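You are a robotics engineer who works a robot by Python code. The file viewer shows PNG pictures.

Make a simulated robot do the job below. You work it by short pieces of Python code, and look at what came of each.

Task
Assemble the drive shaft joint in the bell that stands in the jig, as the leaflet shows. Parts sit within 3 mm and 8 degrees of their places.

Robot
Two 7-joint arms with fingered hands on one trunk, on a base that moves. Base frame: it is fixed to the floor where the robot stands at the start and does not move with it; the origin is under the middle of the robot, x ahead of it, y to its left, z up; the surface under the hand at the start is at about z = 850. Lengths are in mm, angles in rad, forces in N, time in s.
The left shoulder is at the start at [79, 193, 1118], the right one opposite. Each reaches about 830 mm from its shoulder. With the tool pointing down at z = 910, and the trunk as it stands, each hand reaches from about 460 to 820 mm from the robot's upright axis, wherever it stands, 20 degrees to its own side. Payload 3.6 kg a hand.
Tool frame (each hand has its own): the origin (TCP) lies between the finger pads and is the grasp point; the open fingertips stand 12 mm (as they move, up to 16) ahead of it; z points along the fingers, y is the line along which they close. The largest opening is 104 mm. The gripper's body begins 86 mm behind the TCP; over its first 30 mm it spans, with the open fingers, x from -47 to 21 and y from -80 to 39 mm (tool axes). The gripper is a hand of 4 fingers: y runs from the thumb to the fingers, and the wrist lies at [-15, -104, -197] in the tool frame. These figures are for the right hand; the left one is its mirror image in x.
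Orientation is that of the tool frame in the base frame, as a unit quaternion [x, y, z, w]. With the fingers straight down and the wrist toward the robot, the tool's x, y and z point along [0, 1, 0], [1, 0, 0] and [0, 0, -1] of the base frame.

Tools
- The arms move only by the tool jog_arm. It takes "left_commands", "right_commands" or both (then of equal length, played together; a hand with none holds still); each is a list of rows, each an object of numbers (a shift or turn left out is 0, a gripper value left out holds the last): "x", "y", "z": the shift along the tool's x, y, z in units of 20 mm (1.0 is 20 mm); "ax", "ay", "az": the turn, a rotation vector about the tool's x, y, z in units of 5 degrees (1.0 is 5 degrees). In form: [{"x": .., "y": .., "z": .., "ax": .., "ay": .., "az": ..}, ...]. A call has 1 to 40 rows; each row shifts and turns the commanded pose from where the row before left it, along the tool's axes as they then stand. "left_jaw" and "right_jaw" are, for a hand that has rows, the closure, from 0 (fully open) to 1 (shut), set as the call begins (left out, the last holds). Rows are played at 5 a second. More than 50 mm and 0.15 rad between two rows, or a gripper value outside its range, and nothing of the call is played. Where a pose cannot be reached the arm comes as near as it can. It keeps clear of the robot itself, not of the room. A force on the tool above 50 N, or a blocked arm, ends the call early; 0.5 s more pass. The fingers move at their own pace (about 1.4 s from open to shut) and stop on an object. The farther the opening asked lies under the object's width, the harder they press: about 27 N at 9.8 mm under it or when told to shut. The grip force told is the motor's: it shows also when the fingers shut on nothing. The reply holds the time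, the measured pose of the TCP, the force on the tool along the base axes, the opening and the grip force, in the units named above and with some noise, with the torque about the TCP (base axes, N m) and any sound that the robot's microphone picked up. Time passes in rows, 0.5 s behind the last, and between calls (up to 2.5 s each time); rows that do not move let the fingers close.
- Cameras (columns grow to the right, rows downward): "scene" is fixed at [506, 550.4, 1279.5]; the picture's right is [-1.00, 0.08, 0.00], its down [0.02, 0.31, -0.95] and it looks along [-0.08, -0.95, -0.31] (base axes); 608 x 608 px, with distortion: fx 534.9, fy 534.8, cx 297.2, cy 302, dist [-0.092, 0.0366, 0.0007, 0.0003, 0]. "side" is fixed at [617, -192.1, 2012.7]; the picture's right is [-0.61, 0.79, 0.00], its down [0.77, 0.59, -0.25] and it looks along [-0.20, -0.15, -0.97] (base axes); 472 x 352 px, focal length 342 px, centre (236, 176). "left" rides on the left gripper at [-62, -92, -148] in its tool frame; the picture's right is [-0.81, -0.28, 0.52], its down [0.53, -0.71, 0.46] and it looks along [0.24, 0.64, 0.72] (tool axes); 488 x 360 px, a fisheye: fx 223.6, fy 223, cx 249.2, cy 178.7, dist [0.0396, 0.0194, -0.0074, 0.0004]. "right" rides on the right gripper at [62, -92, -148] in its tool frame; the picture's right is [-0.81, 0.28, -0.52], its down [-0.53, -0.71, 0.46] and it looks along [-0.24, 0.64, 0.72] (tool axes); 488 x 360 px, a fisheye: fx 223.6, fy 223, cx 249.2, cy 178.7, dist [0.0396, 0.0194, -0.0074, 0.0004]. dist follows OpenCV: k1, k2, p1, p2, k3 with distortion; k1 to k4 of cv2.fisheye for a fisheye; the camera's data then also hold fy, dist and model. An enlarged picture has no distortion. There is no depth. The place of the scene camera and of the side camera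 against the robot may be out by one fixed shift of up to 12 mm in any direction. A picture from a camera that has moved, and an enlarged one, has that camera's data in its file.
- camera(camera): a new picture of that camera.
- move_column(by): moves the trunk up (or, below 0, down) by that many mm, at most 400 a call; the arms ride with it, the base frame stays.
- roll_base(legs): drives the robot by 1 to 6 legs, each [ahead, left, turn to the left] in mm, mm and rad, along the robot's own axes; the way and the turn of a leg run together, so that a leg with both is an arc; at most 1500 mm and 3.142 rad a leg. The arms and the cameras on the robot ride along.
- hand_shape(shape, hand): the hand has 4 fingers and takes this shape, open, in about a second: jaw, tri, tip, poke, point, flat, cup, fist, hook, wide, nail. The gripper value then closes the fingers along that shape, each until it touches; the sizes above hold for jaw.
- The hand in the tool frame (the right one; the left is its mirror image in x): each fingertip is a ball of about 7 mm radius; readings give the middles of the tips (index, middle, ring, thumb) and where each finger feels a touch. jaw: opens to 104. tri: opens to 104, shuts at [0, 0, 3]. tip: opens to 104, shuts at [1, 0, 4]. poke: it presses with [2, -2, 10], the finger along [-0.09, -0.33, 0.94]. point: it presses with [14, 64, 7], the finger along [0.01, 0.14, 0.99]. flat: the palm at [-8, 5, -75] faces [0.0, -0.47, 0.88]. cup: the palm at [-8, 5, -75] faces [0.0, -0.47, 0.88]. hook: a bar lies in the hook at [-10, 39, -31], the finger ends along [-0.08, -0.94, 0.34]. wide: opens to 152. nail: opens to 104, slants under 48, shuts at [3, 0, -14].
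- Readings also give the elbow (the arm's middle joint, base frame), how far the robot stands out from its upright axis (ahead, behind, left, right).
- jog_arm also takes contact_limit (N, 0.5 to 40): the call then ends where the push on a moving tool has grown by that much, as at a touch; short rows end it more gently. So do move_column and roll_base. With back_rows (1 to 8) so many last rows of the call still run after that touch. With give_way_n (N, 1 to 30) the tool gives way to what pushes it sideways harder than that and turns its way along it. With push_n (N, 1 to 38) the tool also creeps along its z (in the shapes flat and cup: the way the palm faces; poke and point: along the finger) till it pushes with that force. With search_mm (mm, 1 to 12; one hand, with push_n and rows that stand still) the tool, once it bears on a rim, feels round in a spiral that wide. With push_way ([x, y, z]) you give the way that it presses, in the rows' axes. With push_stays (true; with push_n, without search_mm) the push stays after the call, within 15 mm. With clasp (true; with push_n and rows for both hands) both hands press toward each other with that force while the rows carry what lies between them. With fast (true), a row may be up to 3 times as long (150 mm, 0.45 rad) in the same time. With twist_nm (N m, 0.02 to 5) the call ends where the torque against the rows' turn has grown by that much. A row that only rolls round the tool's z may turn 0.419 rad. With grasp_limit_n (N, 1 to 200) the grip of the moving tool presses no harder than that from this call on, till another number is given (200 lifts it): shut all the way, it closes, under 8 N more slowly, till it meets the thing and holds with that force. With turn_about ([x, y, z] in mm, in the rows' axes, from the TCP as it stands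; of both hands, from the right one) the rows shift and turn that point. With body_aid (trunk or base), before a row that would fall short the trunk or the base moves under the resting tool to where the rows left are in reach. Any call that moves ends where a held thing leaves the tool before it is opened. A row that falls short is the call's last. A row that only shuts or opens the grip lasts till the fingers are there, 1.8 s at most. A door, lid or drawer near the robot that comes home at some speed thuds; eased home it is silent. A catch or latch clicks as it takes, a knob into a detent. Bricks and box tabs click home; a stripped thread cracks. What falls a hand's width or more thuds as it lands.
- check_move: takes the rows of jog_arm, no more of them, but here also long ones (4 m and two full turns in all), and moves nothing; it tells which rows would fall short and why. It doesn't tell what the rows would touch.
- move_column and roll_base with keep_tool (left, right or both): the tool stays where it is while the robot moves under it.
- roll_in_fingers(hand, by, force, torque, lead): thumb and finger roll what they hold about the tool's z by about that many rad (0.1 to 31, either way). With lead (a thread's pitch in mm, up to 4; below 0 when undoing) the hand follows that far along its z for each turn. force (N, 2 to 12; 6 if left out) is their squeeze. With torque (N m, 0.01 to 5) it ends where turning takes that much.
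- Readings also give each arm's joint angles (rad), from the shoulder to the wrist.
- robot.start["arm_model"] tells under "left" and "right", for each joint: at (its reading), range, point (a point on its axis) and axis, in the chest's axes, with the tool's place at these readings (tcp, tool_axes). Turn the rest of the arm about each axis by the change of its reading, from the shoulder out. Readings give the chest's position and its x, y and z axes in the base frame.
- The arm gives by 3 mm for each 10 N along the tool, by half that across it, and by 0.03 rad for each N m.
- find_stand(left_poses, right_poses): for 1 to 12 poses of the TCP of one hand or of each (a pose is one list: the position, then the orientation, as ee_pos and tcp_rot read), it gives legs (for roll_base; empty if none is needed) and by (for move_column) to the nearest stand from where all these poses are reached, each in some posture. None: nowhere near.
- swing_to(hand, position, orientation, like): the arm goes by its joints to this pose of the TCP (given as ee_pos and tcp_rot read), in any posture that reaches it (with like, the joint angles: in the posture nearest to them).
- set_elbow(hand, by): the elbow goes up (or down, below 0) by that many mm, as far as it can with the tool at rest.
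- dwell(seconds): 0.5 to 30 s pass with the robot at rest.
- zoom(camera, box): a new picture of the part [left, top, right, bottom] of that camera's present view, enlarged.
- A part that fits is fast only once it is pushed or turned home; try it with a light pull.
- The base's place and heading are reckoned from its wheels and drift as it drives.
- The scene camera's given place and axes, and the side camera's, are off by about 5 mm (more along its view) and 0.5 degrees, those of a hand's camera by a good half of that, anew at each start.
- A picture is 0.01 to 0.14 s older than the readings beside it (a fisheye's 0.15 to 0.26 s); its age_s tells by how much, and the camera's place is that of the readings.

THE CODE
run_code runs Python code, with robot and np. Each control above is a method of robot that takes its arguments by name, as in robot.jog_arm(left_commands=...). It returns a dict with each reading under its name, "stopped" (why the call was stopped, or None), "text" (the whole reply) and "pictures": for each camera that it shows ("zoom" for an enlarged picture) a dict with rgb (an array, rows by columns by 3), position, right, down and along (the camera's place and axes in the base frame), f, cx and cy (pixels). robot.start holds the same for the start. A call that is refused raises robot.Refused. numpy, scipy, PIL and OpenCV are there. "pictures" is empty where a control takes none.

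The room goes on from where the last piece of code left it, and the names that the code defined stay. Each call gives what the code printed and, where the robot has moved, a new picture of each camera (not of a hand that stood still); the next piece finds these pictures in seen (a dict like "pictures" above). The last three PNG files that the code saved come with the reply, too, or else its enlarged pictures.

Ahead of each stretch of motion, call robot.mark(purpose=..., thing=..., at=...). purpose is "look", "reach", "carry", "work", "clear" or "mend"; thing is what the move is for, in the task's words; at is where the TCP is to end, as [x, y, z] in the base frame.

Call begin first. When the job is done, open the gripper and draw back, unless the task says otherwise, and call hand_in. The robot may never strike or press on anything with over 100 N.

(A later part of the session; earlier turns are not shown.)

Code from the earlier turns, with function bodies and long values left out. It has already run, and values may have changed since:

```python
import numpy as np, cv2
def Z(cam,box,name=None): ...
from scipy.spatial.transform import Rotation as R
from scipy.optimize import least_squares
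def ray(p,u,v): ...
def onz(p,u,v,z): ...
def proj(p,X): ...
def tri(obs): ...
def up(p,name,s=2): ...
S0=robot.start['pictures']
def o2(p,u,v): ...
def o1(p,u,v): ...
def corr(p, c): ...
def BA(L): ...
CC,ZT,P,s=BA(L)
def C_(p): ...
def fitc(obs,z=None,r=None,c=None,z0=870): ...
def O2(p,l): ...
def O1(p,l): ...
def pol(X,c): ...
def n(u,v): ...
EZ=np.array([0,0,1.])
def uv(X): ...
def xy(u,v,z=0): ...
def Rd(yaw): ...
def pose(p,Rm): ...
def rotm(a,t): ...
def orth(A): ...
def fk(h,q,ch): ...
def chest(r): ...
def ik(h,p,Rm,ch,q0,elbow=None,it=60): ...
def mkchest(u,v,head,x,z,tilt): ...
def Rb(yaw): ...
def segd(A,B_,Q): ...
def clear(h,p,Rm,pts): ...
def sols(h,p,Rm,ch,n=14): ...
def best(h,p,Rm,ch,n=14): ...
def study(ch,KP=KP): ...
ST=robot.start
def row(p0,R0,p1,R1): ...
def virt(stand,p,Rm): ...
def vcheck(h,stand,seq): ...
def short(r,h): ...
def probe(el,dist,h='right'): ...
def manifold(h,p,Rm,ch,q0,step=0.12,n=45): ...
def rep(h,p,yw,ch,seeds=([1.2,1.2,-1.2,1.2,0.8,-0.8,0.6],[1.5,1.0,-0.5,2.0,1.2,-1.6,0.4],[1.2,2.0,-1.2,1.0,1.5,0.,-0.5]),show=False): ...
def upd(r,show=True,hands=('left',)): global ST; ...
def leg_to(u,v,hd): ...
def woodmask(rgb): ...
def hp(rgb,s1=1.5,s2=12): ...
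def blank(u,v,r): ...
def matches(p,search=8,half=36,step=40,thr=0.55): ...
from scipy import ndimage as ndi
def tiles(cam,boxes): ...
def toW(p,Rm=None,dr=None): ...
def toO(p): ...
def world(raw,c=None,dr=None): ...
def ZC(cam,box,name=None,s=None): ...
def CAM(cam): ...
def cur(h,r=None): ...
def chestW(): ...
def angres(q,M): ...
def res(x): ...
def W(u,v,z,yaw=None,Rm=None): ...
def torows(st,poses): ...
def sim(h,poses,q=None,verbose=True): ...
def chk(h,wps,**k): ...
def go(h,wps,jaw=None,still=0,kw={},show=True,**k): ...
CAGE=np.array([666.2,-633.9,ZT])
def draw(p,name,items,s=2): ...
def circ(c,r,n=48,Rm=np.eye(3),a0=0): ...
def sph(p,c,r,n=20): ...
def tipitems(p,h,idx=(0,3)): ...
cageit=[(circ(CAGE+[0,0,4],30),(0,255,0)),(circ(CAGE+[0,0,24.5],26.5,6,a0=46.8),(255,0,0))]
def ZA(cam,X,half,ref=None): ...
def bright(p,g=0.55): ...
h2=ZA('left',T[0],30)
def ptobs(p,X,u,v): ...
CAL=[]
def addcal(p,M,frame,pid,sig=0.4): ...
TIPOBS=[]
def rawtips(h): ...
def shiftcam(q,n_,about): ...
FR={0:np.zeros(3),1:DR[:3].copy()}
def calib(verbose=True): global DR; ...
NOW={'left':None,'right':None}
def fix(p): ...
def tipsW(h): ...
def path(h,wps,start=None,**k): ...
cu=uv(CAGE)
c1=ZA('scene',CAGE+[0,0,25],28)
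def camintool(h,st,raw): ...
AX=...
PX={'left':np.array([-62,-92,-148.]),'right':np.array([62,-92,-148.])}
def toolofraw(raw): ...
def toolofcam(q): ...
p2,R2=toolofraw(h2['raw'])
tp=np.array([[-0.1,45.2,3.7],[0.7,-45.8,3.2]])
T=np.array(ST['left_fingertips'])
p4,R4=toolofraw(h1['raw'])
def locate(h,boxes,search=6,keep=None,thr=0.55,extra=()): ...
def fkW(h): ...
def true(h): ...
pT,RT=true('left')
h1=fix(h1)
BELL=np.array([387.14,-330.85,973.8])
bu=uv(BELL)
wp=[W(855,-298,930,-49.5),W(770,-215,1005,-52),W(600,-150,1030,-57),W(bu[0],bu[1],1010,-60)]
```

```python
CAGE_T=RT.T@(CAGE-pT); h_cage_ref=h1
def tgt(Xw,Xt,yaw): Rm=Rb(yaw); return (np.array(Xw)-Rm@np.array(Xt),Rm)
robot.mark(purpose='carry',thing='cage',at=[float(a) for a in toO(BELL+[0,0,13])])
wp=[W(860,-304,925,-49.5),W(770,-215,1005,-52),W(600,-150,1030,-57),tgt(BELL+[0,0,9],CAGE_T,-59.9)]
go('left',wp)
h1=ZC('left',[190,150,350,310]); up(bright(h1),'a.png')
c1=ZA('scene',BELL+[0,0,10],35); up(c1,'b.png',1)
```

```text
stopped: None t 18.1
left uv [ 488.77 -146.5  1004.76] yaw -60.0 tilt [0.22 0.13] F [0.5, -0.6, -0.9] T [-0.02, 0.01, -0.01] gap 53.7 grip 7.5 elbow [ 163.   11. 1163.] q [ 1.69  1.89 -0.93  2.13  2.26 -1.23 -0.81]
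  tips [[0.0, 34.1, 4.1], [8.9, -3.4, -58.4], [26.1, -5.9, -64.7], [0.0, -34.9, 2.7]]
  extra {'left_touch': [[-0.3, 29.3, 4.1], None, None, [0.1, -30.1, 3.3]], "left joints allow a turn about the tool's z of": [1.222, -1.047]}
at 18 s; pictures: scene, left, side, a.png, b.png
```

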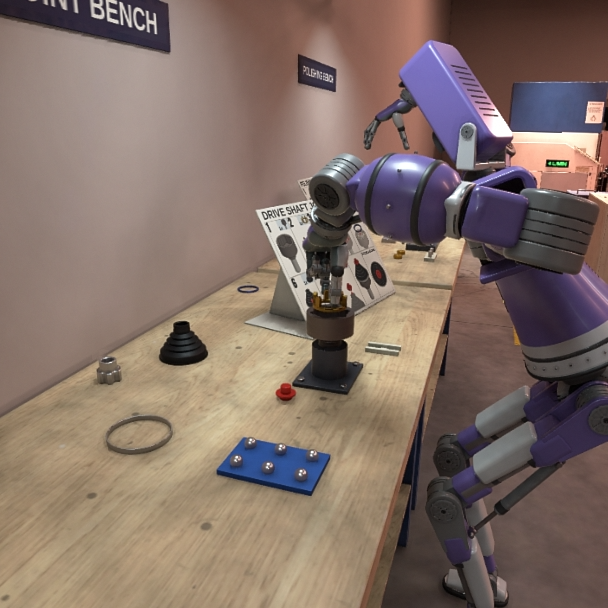

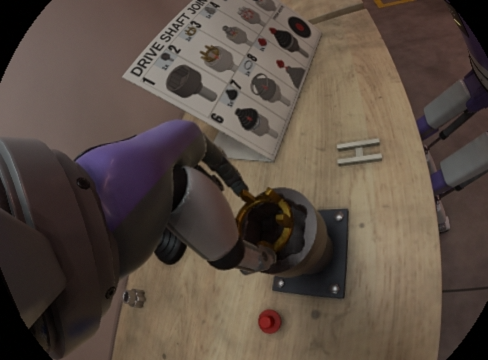

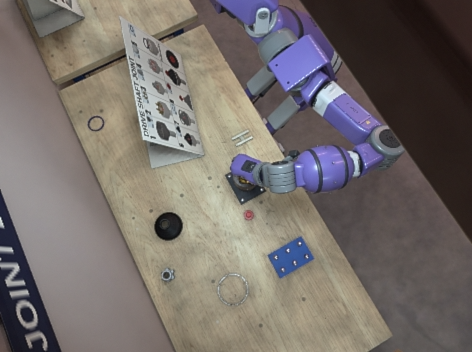

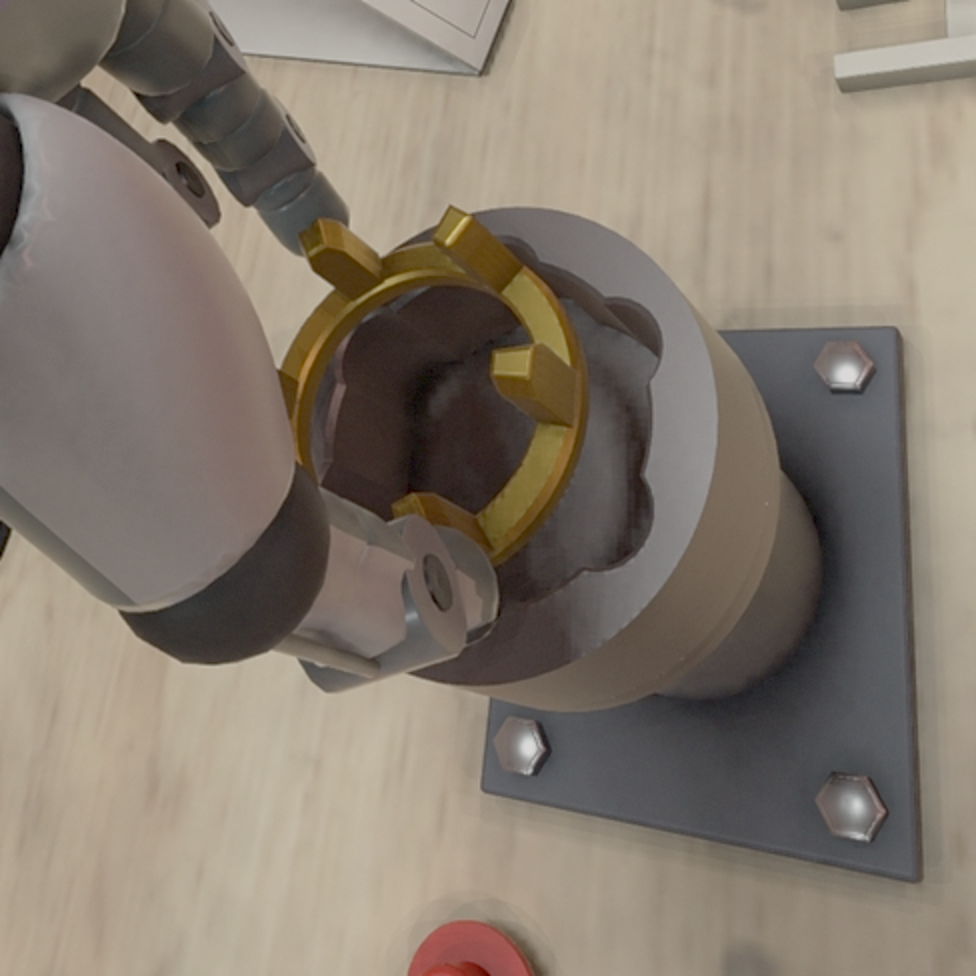

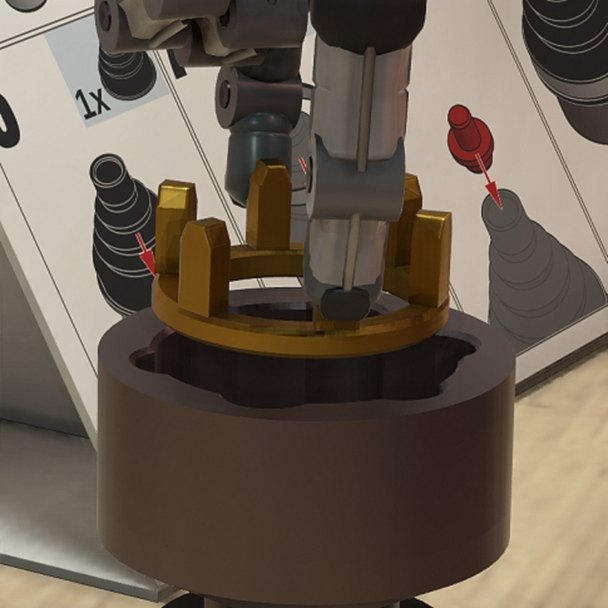

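```python
BX=[[290,40,440,190],[340,160,440,300],[250,280,420,360],[150,260,270,360]]
locate('left',BX,keep='left5')
def bellit(B_=None):
    B_=BELL if B_ is None else B_
    return [(circ(B_,42,72),(0,255,0)),(circ(B_,31.3,6,a0=-23.7),(255,0,255)),(circ(B_,36,6,a0=6.3),(255,0,255))]
pT,RT=true('left'); cw=pT+RT@CAGE_T; print('cage',uv(cw),'bell',uv(BELL))
def cgit(cw): return [(circ(cw+[0,0,4],30),(0,255,255)),(circ(cw+[0,0,24.5],26.5,6,a0=36.3),(255,0,0))]
h1=fix(ZC('left',[225,175,325,285])); draw(bright(h1),'a.png',bellit()+cgit(cw))
c1=ZA('scene',BELL+[0,0,5],30); draw(bright(c1,.6),'b.png',bellit()+cgit(cw),1.6)
```

```text
locate [9, 31, 89, 94] shift uv [ 3.21 -2.1   0.84] rot [-0.   -0.2   0.32] rms [0.13, 0.12, 0.23, 0.17] true tcp [ 492.04 -145.6  1006.64] fk [ 488.78 -146.   1005.16]
cage [ 491.43 -146.71  983.79] bell [ 487.6  -146.91  973.8 ]
at 18 s; pictures: a.png, b.png
```

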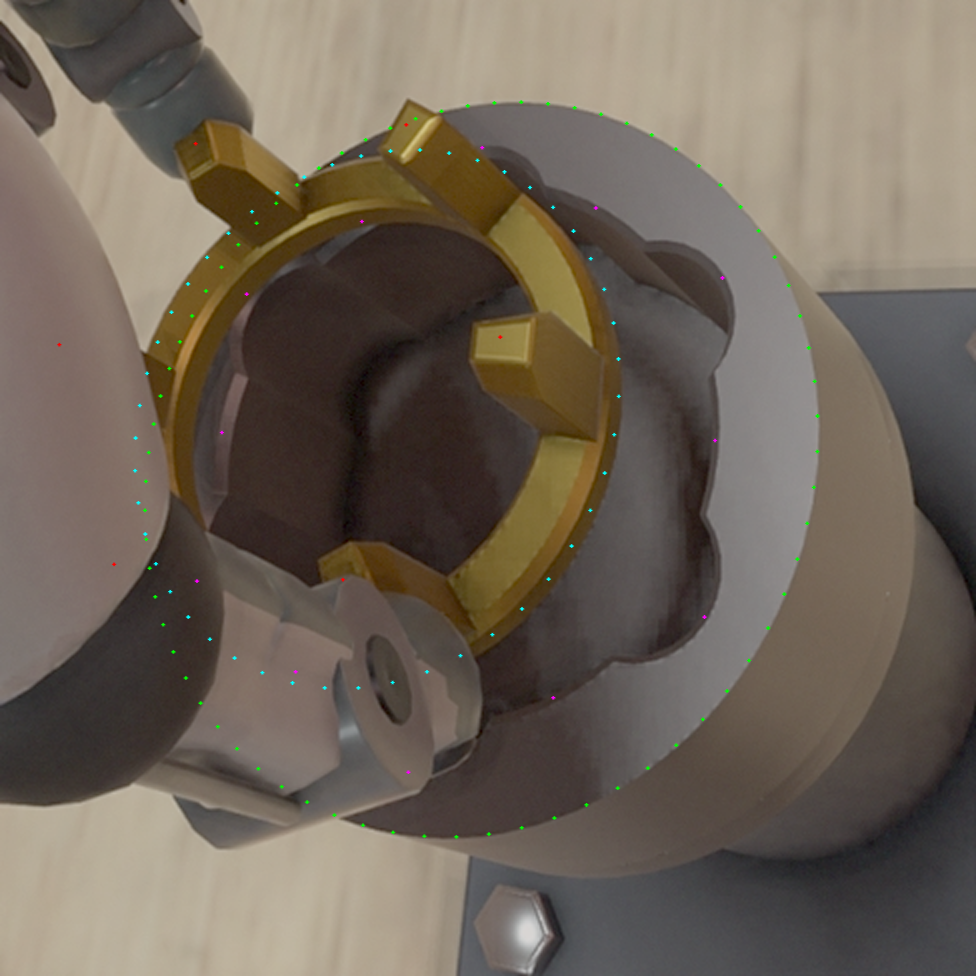

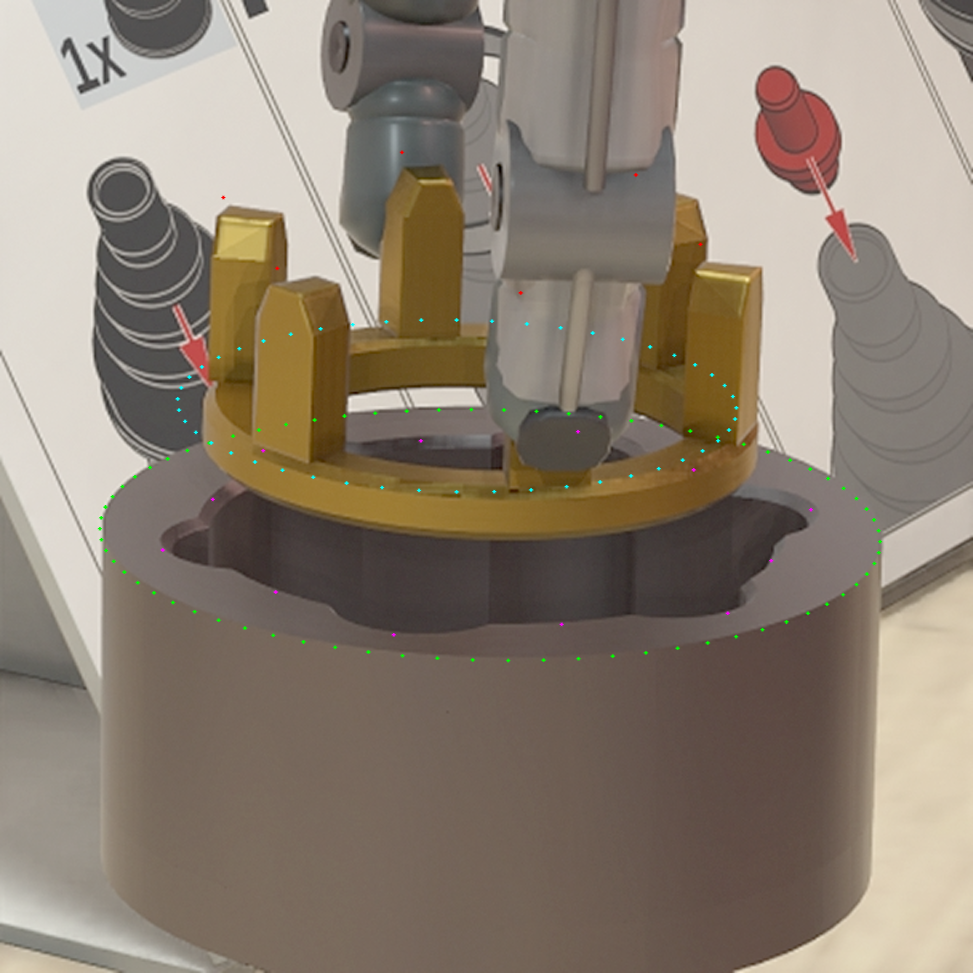

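```python
upd(robot.dwell(seconds=0.5))
locate('left',BX)
pT,RT=true('left'); cw=pT+RT@CAGE_T; print('cage',uv(cw),'bell',uv(BELL))
h1=fix(ZC('left',[225,175,325,285])); draw(bright(h1),'a.png',bellit()+cgit(cw))
c1=ZA('scene',BELL+[0,0,5],30); draw(bright(c1,.6),'b.png',bellit()+cgit(cw),1.6)
```

```text
stopped: None t 18.6
left uv [ 489.27 -146.4  1004.66] yaw -60.0 tilt [0.11 0.12] F [-0.1, 0.3, -1.1] T [-0.01, 0.01, 0.03] gap 53.7 grip 7.2 elbow [ 165.    8. 1159.] q [ 1.69  1.89 -0.93  2.13  2.26 -1.23 -0.81]
  tips [[0.0, 34.1, 4.1], [8.9, -3.4, -58.4], [25.6, -4.1, -65.1], [0.5, -34.8, 3.6]]
  extra {'left_mean force': [-0.22, -0.02, -1.18], 'left_touch': [[0.0, 28.7, 3.8], None, None, [1.0, -29.8, 3.1]], 'right_mean force': [-0.37, 0.02, 0.22]}
locate [97, 30, 89, 188] shift uv [ 1.03 -0.27  0.63] rot [ 0.   -0.1   0.03] rms [0.25, 0.11, 0.2, 0.21] true tcp [ 488.72 -145.41 1005.58] fk [ 488.87 -146.17 1005.  ]
cage [ 488.01 -146.56  982.74] bell [ 487.6  -146.91  973.8 ]
at 19 s; pictures: scene, side, a.png, b.png
```

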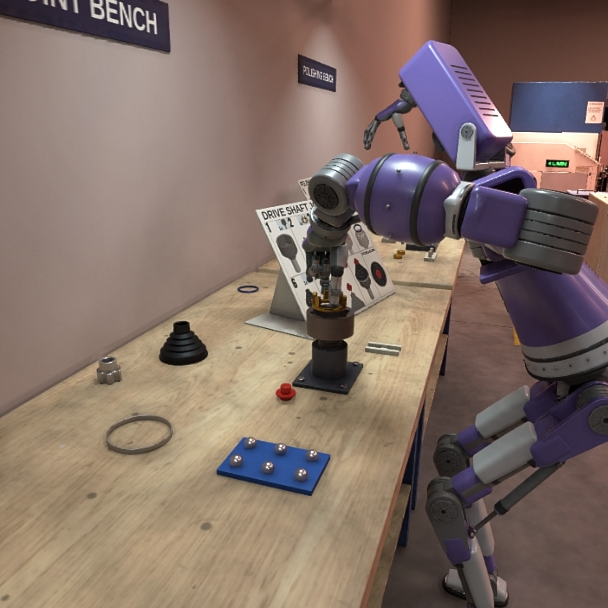

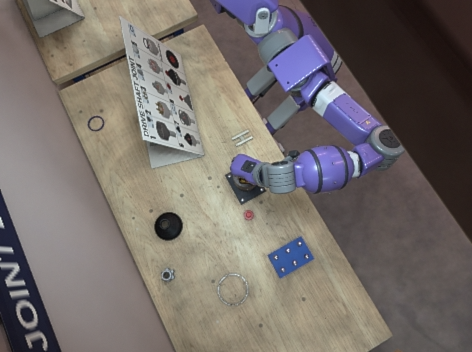

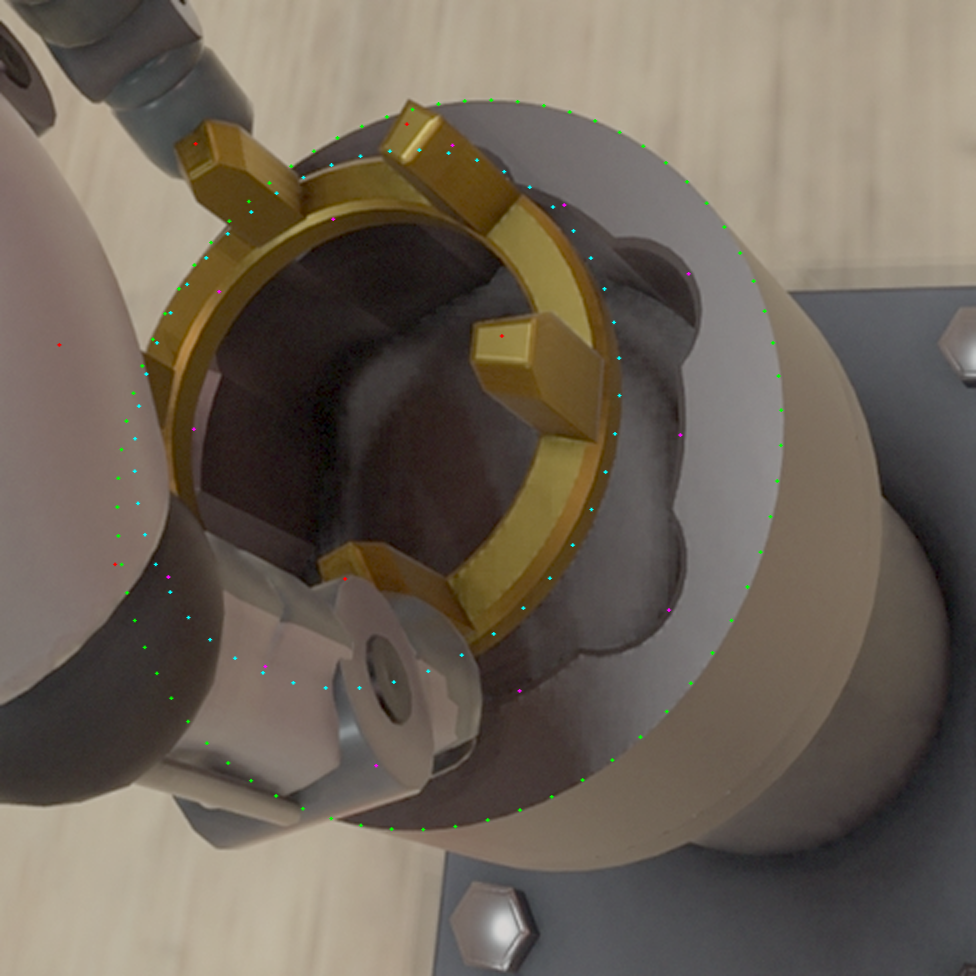

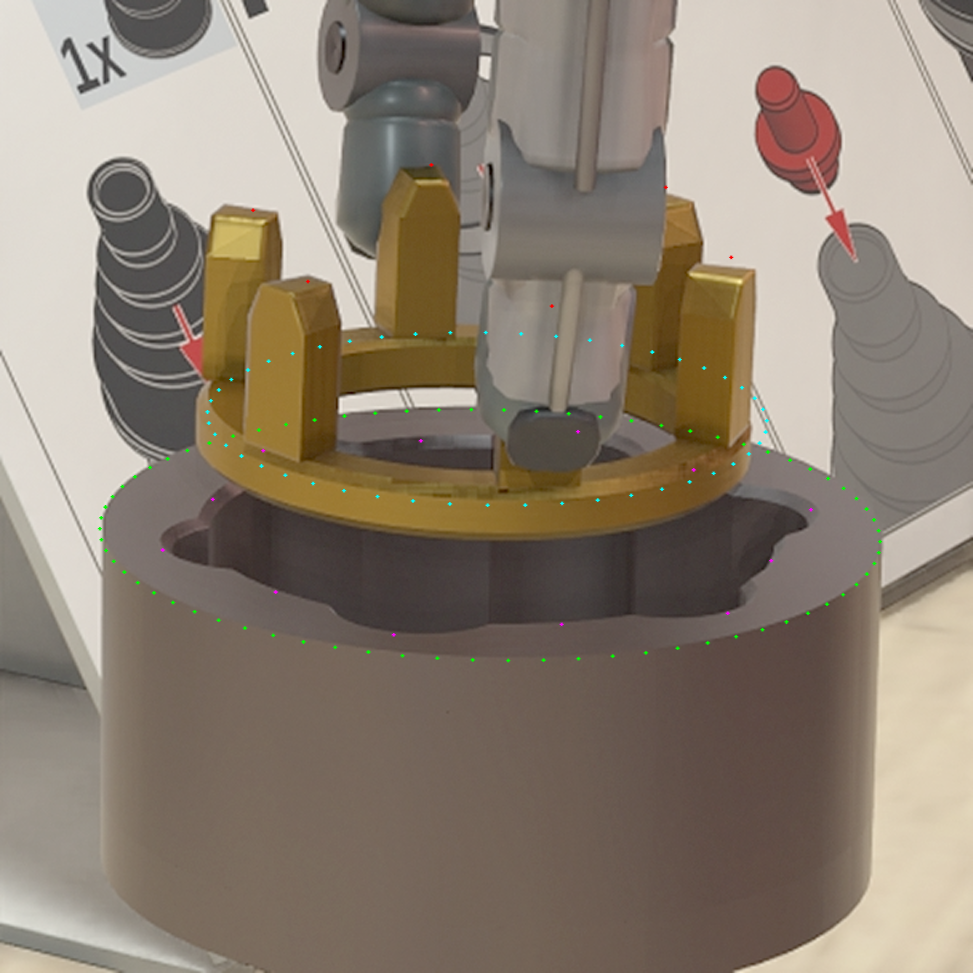

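```python
CAL[:]=[c for c in CAL if c['pid']!='left5']
def rel(h,du=0,dv=0,dz=0,dyaw=0):
    p,Rm=true(h); return (p+xy(du,dv,dz),rotm(EZ,np.radians(dyaw))@Rm)
go('left',[rel('left',-1.1,-0.4,-5),rel('left',-1.1,-0.4,-18.3)],vmax=5,ease=False,still=1,kw=dict(contact_limit=4))
locate('left',BX)
pT,RT=true('left'); cw=pT+RT@CAGE_T; print('cage',uv(cw),'bell',uv(BELL))
h1=fix(ZC('left',[220,175,325,285])); draw(bright(h1),'a.png',bellit()+cgit(cw))
c1=ZA('scene',BELL+[0,0,5],30); draw(bright(c1,.6),'b.png',bellit()+cgit(cw),1.2)
```

```text
stopped: stopped in row 5 (left hand): the force on the tool changed by as much as was asked; the commanded pose now lies on the row's line, as far along as the tool got t 20.3
left uv [ 487.61 -147.1   987.16] yaw -60.0 tilt [0.1  0.23] F [-2.0, 0.0, 0.0] T [0.01, 0.03, -0.01] gap 53.4 grip 7.9 elbow [ 161.    8. 1163.] q [ 1.68  1.91 -0.98  2.15  2.25 -1.17 -0.84]
  tips [[0.5, 32.9, 3.7], [8.9, -3.4, -58.4], [25.6, -4.1, -65.1], [-0.6, -36.5, 2.5]]
  extra {'left_touch': [[0.0, 29.5, 4.0], None, None, [-0.2, -30.2, 2.7]], "left joints allow a turn about the tool's z of": [1.396, -0.873], 'stopped in row 5 (left hand)': "the force on the tool changed by as much as was asked; the commanded pose now lies on the row's line, as far along as the tool got"}
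locate [95, 30, 76, 168] shift uv [-1.23 -0.47 -1.17] rot [ 0.01 -0.08  0.05] rms [0.27, 0.11, 0.25, 0.23] true tcp [ 486.33 -146.89  987.39] fk [ 486.36 -147.54  987.4 ]
cage [ 485.6  -148.03  964.55] bell [ 487.6  -146.91  973.8 ]
at 20 s; pictures: scene, left, side, a.png, b.png
```

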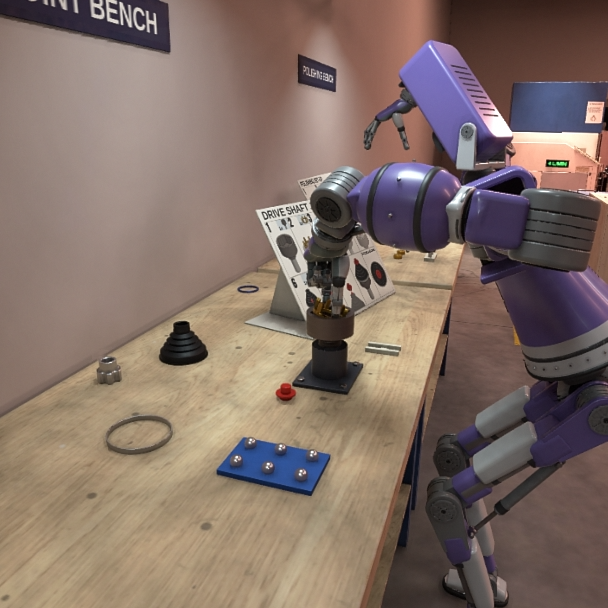

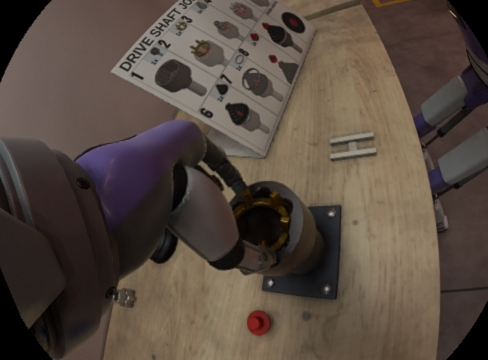

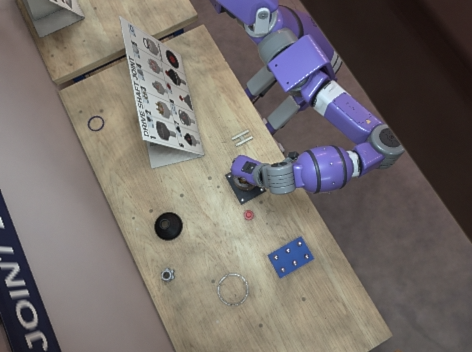

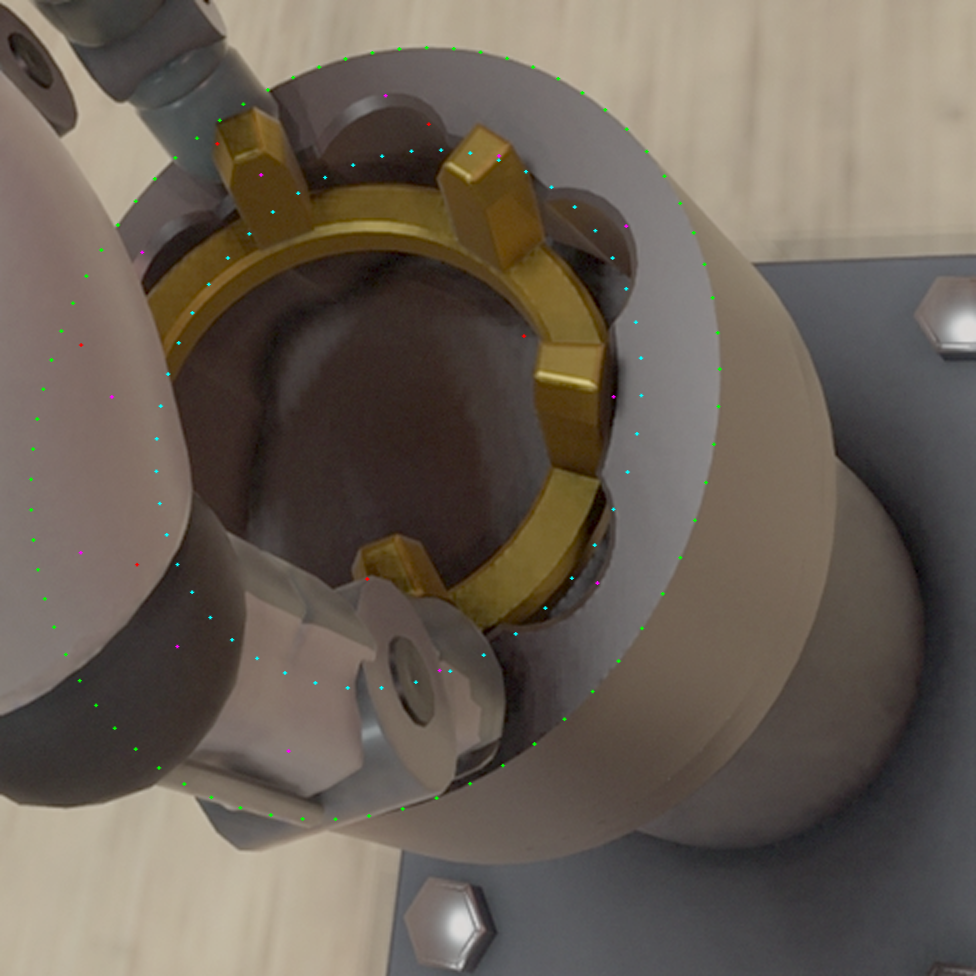

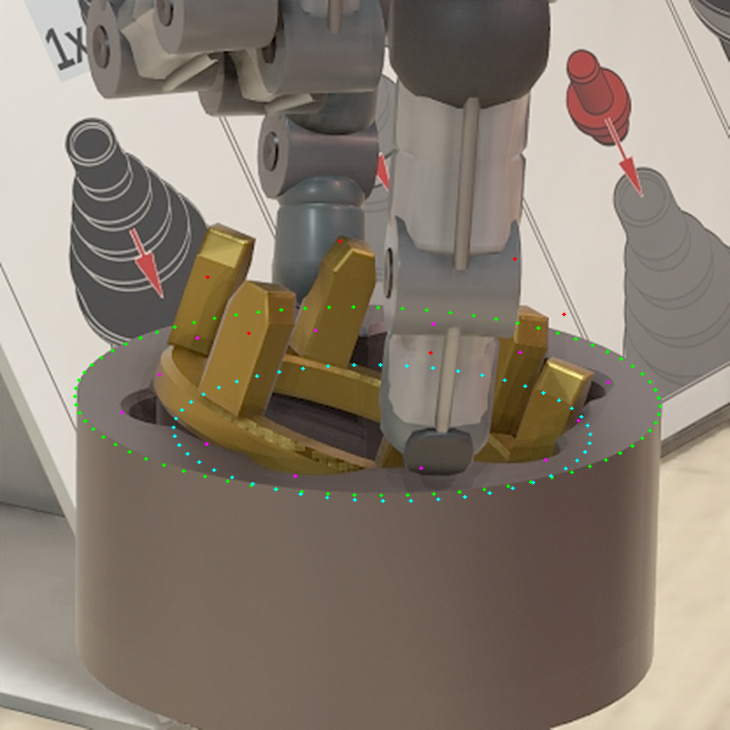

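```python
robot.mark(purpose='mend',thing='cage',at=[float(a) for a in toO(BELL+[0,0,27])])
go('left',[rel('left',0,0,13)],vmax=5,ease=False,still=3)
def look_cage():
    global h1,c1,cw
    locate('left',BX)
    pT,RT=true('left'); cw=pT+RT@CAGE_T; print('cage',uv(cw),'bell',uv(BELL))
    h1=fix(ZC('left',[220,175,325,285])); draw(bright(h1),'a.png',bellit()+cgit(cw))
    c1=ZA('scene',BELL+[0,0,5],30); draw(bright(c1,.6),'b.png',bellit()+cgit(cw),1.6)
look_cage()
```

```text
stopped: None t 21.5
left uv [ 488.62 -147.43  999.26] yaw -60.0 tilt [0.11 0.12] F [0.0, 0.3, -0.9] T [-0.02, 0.03, 0.0] gap 53.4 grip 7.0 elbow [ 160.    9. 1165.] q [ 1.68  1.9  -0.94  2.14  2.26 -1.21 -0.82]
  tips [[0.1, 33.1, 4.5], [8.9, -3.4, -58.4], [25.6, -4.1, -65.1], [-0.6, -36.5, 2.5]]
  extra {'left_mean force': [-0.13, -0.04, -1.38], 'left_touch': [[0.0, 28.6, 3.9], None, None, [0.5, -30.2, 2.9]], 'right_mean force': [-0.16, 0.15, 0.47], "left joints allow a turn about the tool's z of": [1.222, -0.873]}
locate [96, 30, 84, 181] shift uv [ 0.01 -0.13  0.22] rot [-0.01  0.04  0.03] rms [0.24, 0.11, 0.29, 0.21] true tcp [ 486.71 -146.44 1000.09] fk [ 486.92 -147.32  999.93]
cage [ 486.   -147.58  977.25] bell [ 487.6  -146.91  973.8 ]
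at 22 s; pictures: scene, left, side, a.png, b.png
```

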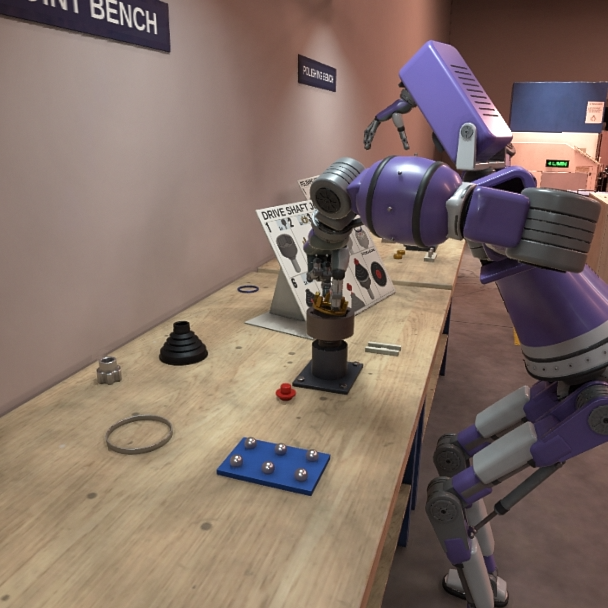

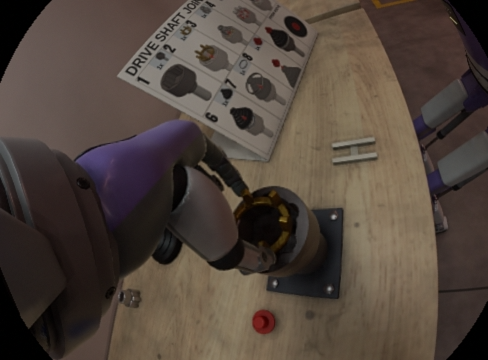

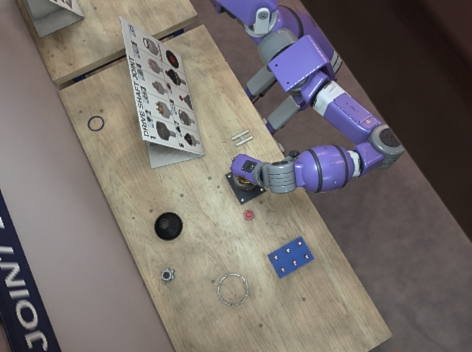

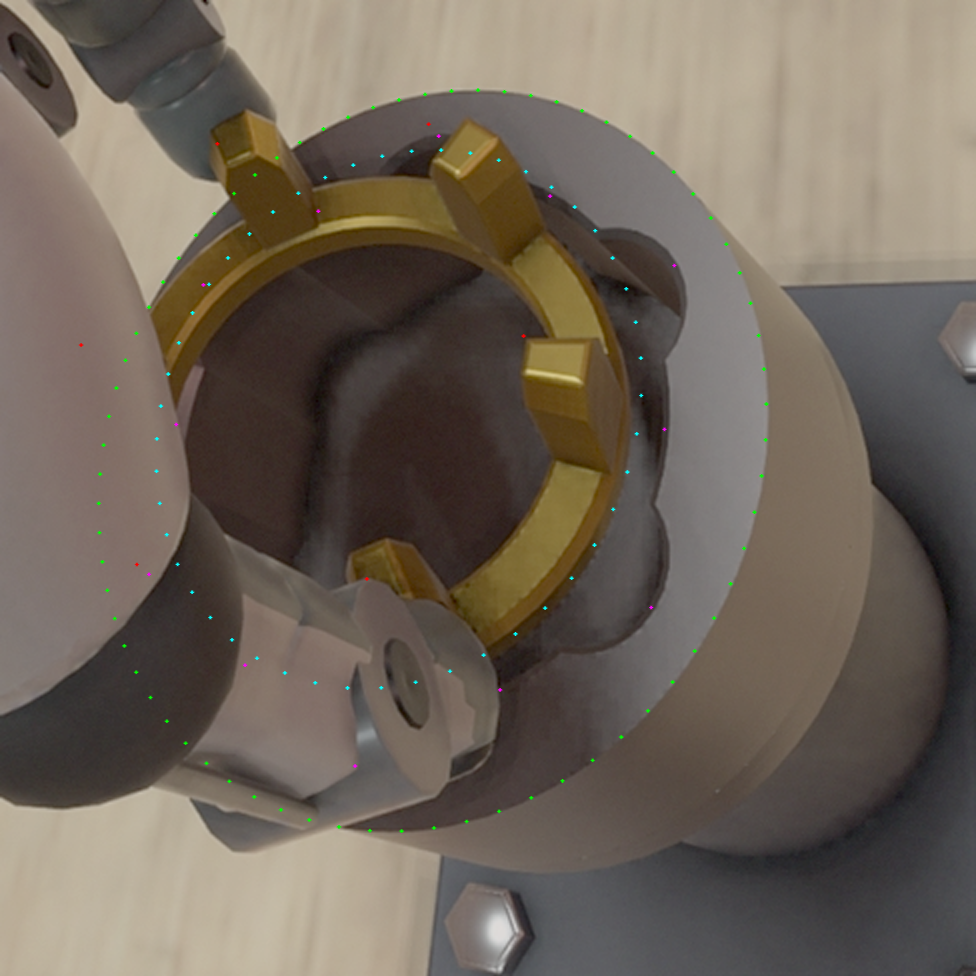

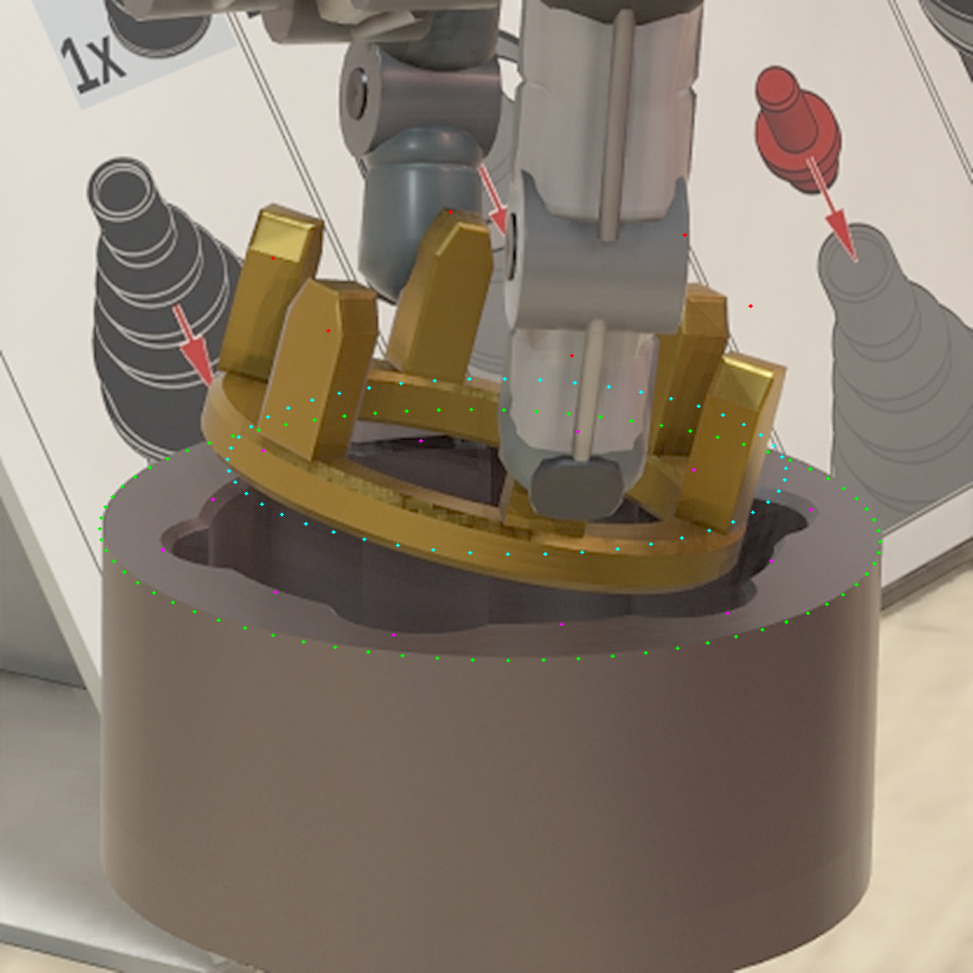

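```python
def edgefit(items,x0,build,iters=(10,6,3,2),verbose=True,sc=None,prior=None):
    # items: list of pictures; build(x,p)-> list of (points Nx3, tangents Nx3) visible edges
    x=np.array(x0,float); gr={}
    for p in items:
        im=np.log(p['rgb'].astype(np.float32)+10); gr[id(p)]=cv2.GaussianBlur(im,(0,0),0.9)
    for w in iters:
        tg=[]
        for p in items:
            X,Tn=build(x,p); a=proj(p,X); t=proj(p,X+0.05*Tn)-a; t/=np.linalg.norm(t,axis=1)[:,None]; nn=np.stack([-t[:,1],t[:,0]],1)
            ss=np.arange(-w,w+.01,0.25); S_=a[:,None]+ss[None,:,None]*nn[:,None]
            val=np.stack([ndi.map_coordinates(gr[id(p)][...,k],[S_[...,1],S_[...,0]],order=1,mode='nearest') for k in range(3)],-1)
            g=np.linalg.norm(np.gradient(val,axis=1),axis=2)*np.exp(-0.5*(ss/(w*1.0))**2); k=g.argmax(1)
            tg.append((p,a+ss[k][:,None]*nn,nn,np.clip(g.max(1)/0.01,0,1)*((a>3)&(a<np.array(p['rgb'].shape[1::-1])-4)).all(1)))
        def res(x):
            r=[((proj(p,build(x,p)[0])-b)*nn).sum(1)*wt_ for p,b,nn,wt_ in tg]
            if prior is not None: r.append(prior(x))
            return np.concatenate(r)
        s=least_squares(res,x,loss='cauchy',f_scale=0.7,x_scale=sc if sc is not None else 1.); x=s.x
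    if verbose: print('edgefit median px',round(float(np.median(np.abs(s.fun))),2))
    return x
def cagepts(x):
    Rm=R.from_rotvec([x[3],x[4],0]).as_matrix()@rotm(EZ,x[5]); return circ([0,0,24.5],26.5,6,a0=36.3)@Rm.T+x[:3],Rm
def fitposts(obs,x0):
    def res(x):
        Q,_=cagepts(x); r=[]
        for p,k,u,v in obs:
            o,d=ray(p,u,v); r+=list(np.cross(d,Q[k]-o))
        return r
    s=least_squares(res,x0,x_scale=[1,1,1,.03,.03,.03]); return s.x,np.sqrt(np.mean(s.fun**2)*3)
x0=np.r_[cw,0,0,0]
print((proj(c1,cagepts(x0)[0])*1.6).round(),(proj(h1,cagepts(x0)[0])*2).round())
def S(p,k,u,v,s): return (p,k,(u+.5)/s-.5,(v+.5)/s-.5)
obs=[S(c1,5,291,214,1.6),S(c1,0,340,288,1.6),S(c1,4,466,215,1.6),S(c1,2,752,363,1.6),S(h1,4,235,138,2),S(h1,3,460,150,2),S(h1,2,556,360,2)]
xc,e=fitposts(obs,x0); Q,Rc=cagepts(xc); pT,RT=true('left')
print(uv(xc[:3]),np.degrees(xc[3:]),e,'axis in tool',RT.T@Rc[:,2],'bottom in tool',RT.T@(xc[:3]-pT))
def cgit2(xc):
    Q,Rc=cagepts(xc); return [(circ(xc[:3]+Rc[:,2]*4,30,Rm=Rc),(0,255,255)),(circ(xc[:3]+Rc[:,2]*1,30,Rm=Rc),(0,0,255)),(Q,(255,0,0))]
draw(bright(h1),'a.png',cgit2(xc)); draw(bright(c1,.6),'b.png',cgit2(xc),1.6)
```

```text
[[328. 330.]
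 [571. 355.]
 [750. 305.]
 [684. 234.]
 [450. 211.]
 [272. 257.]] [[136. 563.]
 [366. 578.]
 [523. 335.]
 [428. 123.]
 [216. 143.]
 [ 80. 344.]]
[ 490.03 -145.43  977.16] [  0.68 -13.4   -1.34] 0.1957284974390564 axis in tool [-0.23 -0.02 -0.97] bottom in tool [ 3.31  0.84 22.93]
at 22 s; pictures: a.png, b.png
```

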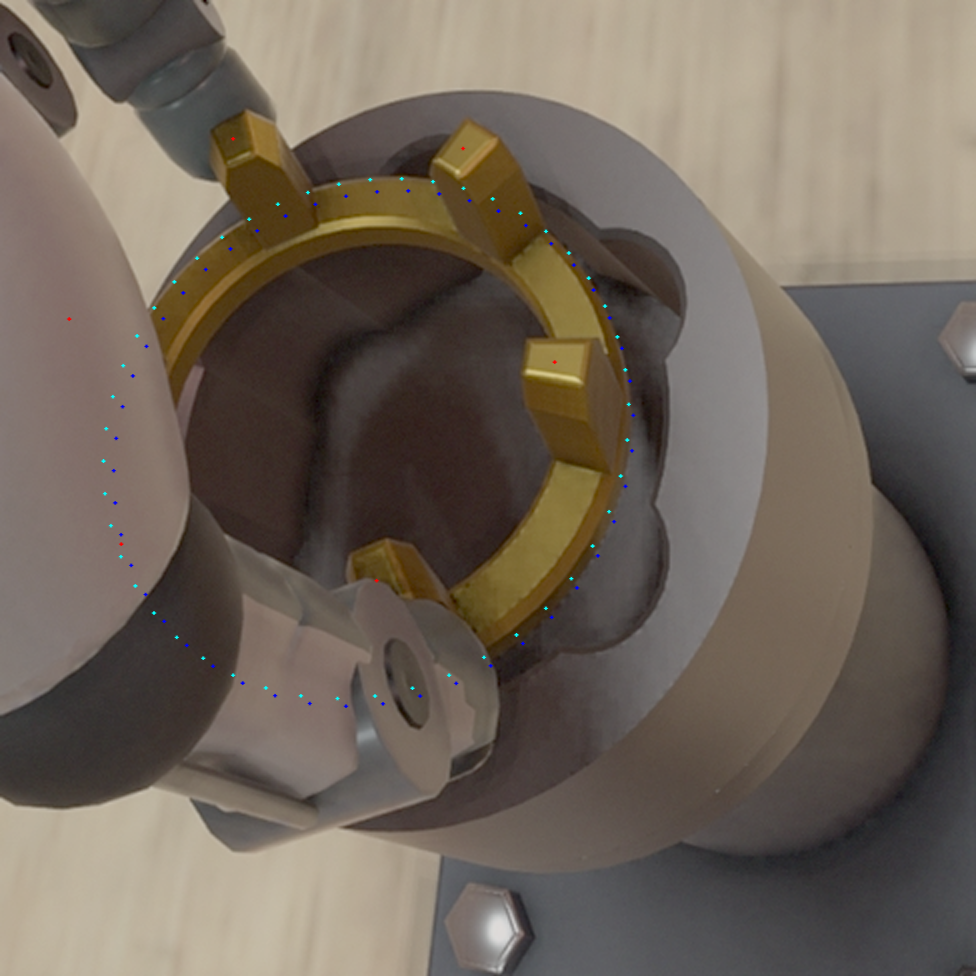

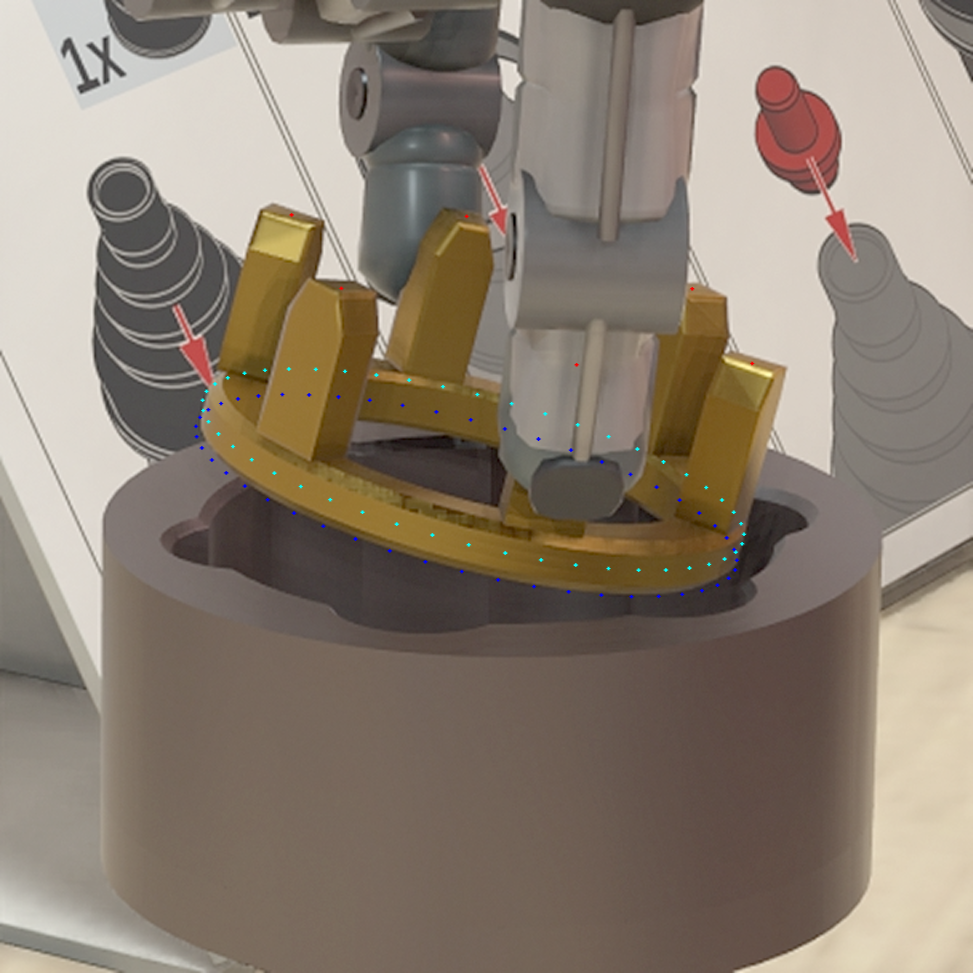

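```python
def place_delta(xc,Xw,h='left',yawfix=True):
    Q,Rc=cagepts(xc); pT,RT=true(h); D=Rc.T
    return (np.array(Xw)+D@(pT-xc[:3]),D@RT)
tg=place_delta(xc,BELL+[0,0,3.5])
go('left',[tg],wmax=3.5,still=4,jaw=0.6,kw=dict(grasp_limit_n=20))
xc=np.r_[BELL+[0,0,3.5],0,0,0]
locate('left',[[270,20,440,190],[340,160,440,300],[250,280,420,360],[150,260,270,360]])
h1=fix(ZC('left',[220,175,325,285])); draw(bright(h1),'a.png',bellit()+cgit2(xc))
c1=ZA('scene',BELL+[0,0,5],30); draw(bright(c1,.6),'b.png',bellit()+cgit2(xc),1.6)
```

```text
stopped: None t 23.6
left uv [ 489.88 -147.33  999.56] yaw -58.7 tilt [-13.18  -0.67] F [-0.8, 0.0, -1.0] T [-0.01, 0.0, 0.0] gap 49.1 grip 20.4 elbow [ 199.   16. 1152.] q [ 1.62  1.77 -0.89  1.98  2.32 -1.39 -0.71]
  tips [[-0.1, 33.0, 4.3], [8.9, -3.4, -58.4], [25.6, -4.1, -65.1], [0.5, -34.0, 3.0]]
  extra {'left_mean force': [-0.27, -0.08, -1.01], 'left_touch': [[0.3, 30.0, 4.7], None, None, [-0.2, -29.7, 3.2]], 'right_mean force': [0.1, -0.12, -0.06], "left joints allow a turn about the tool's z of": [1.047, -3.84]}
locate [101, 24, 74, 82] shift uv [ 0.48  0.65 -0.05] rot [ 0.06 -0.04  0.12] rms [0.25, 0.08, 0.2, 0.19] true tcp [ 489.44 -146.01 1000.5 ] fk [ 489.31 -146.84 1000.07]
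at 24 s; pictures: scene, left, side, a.png, b.png
```

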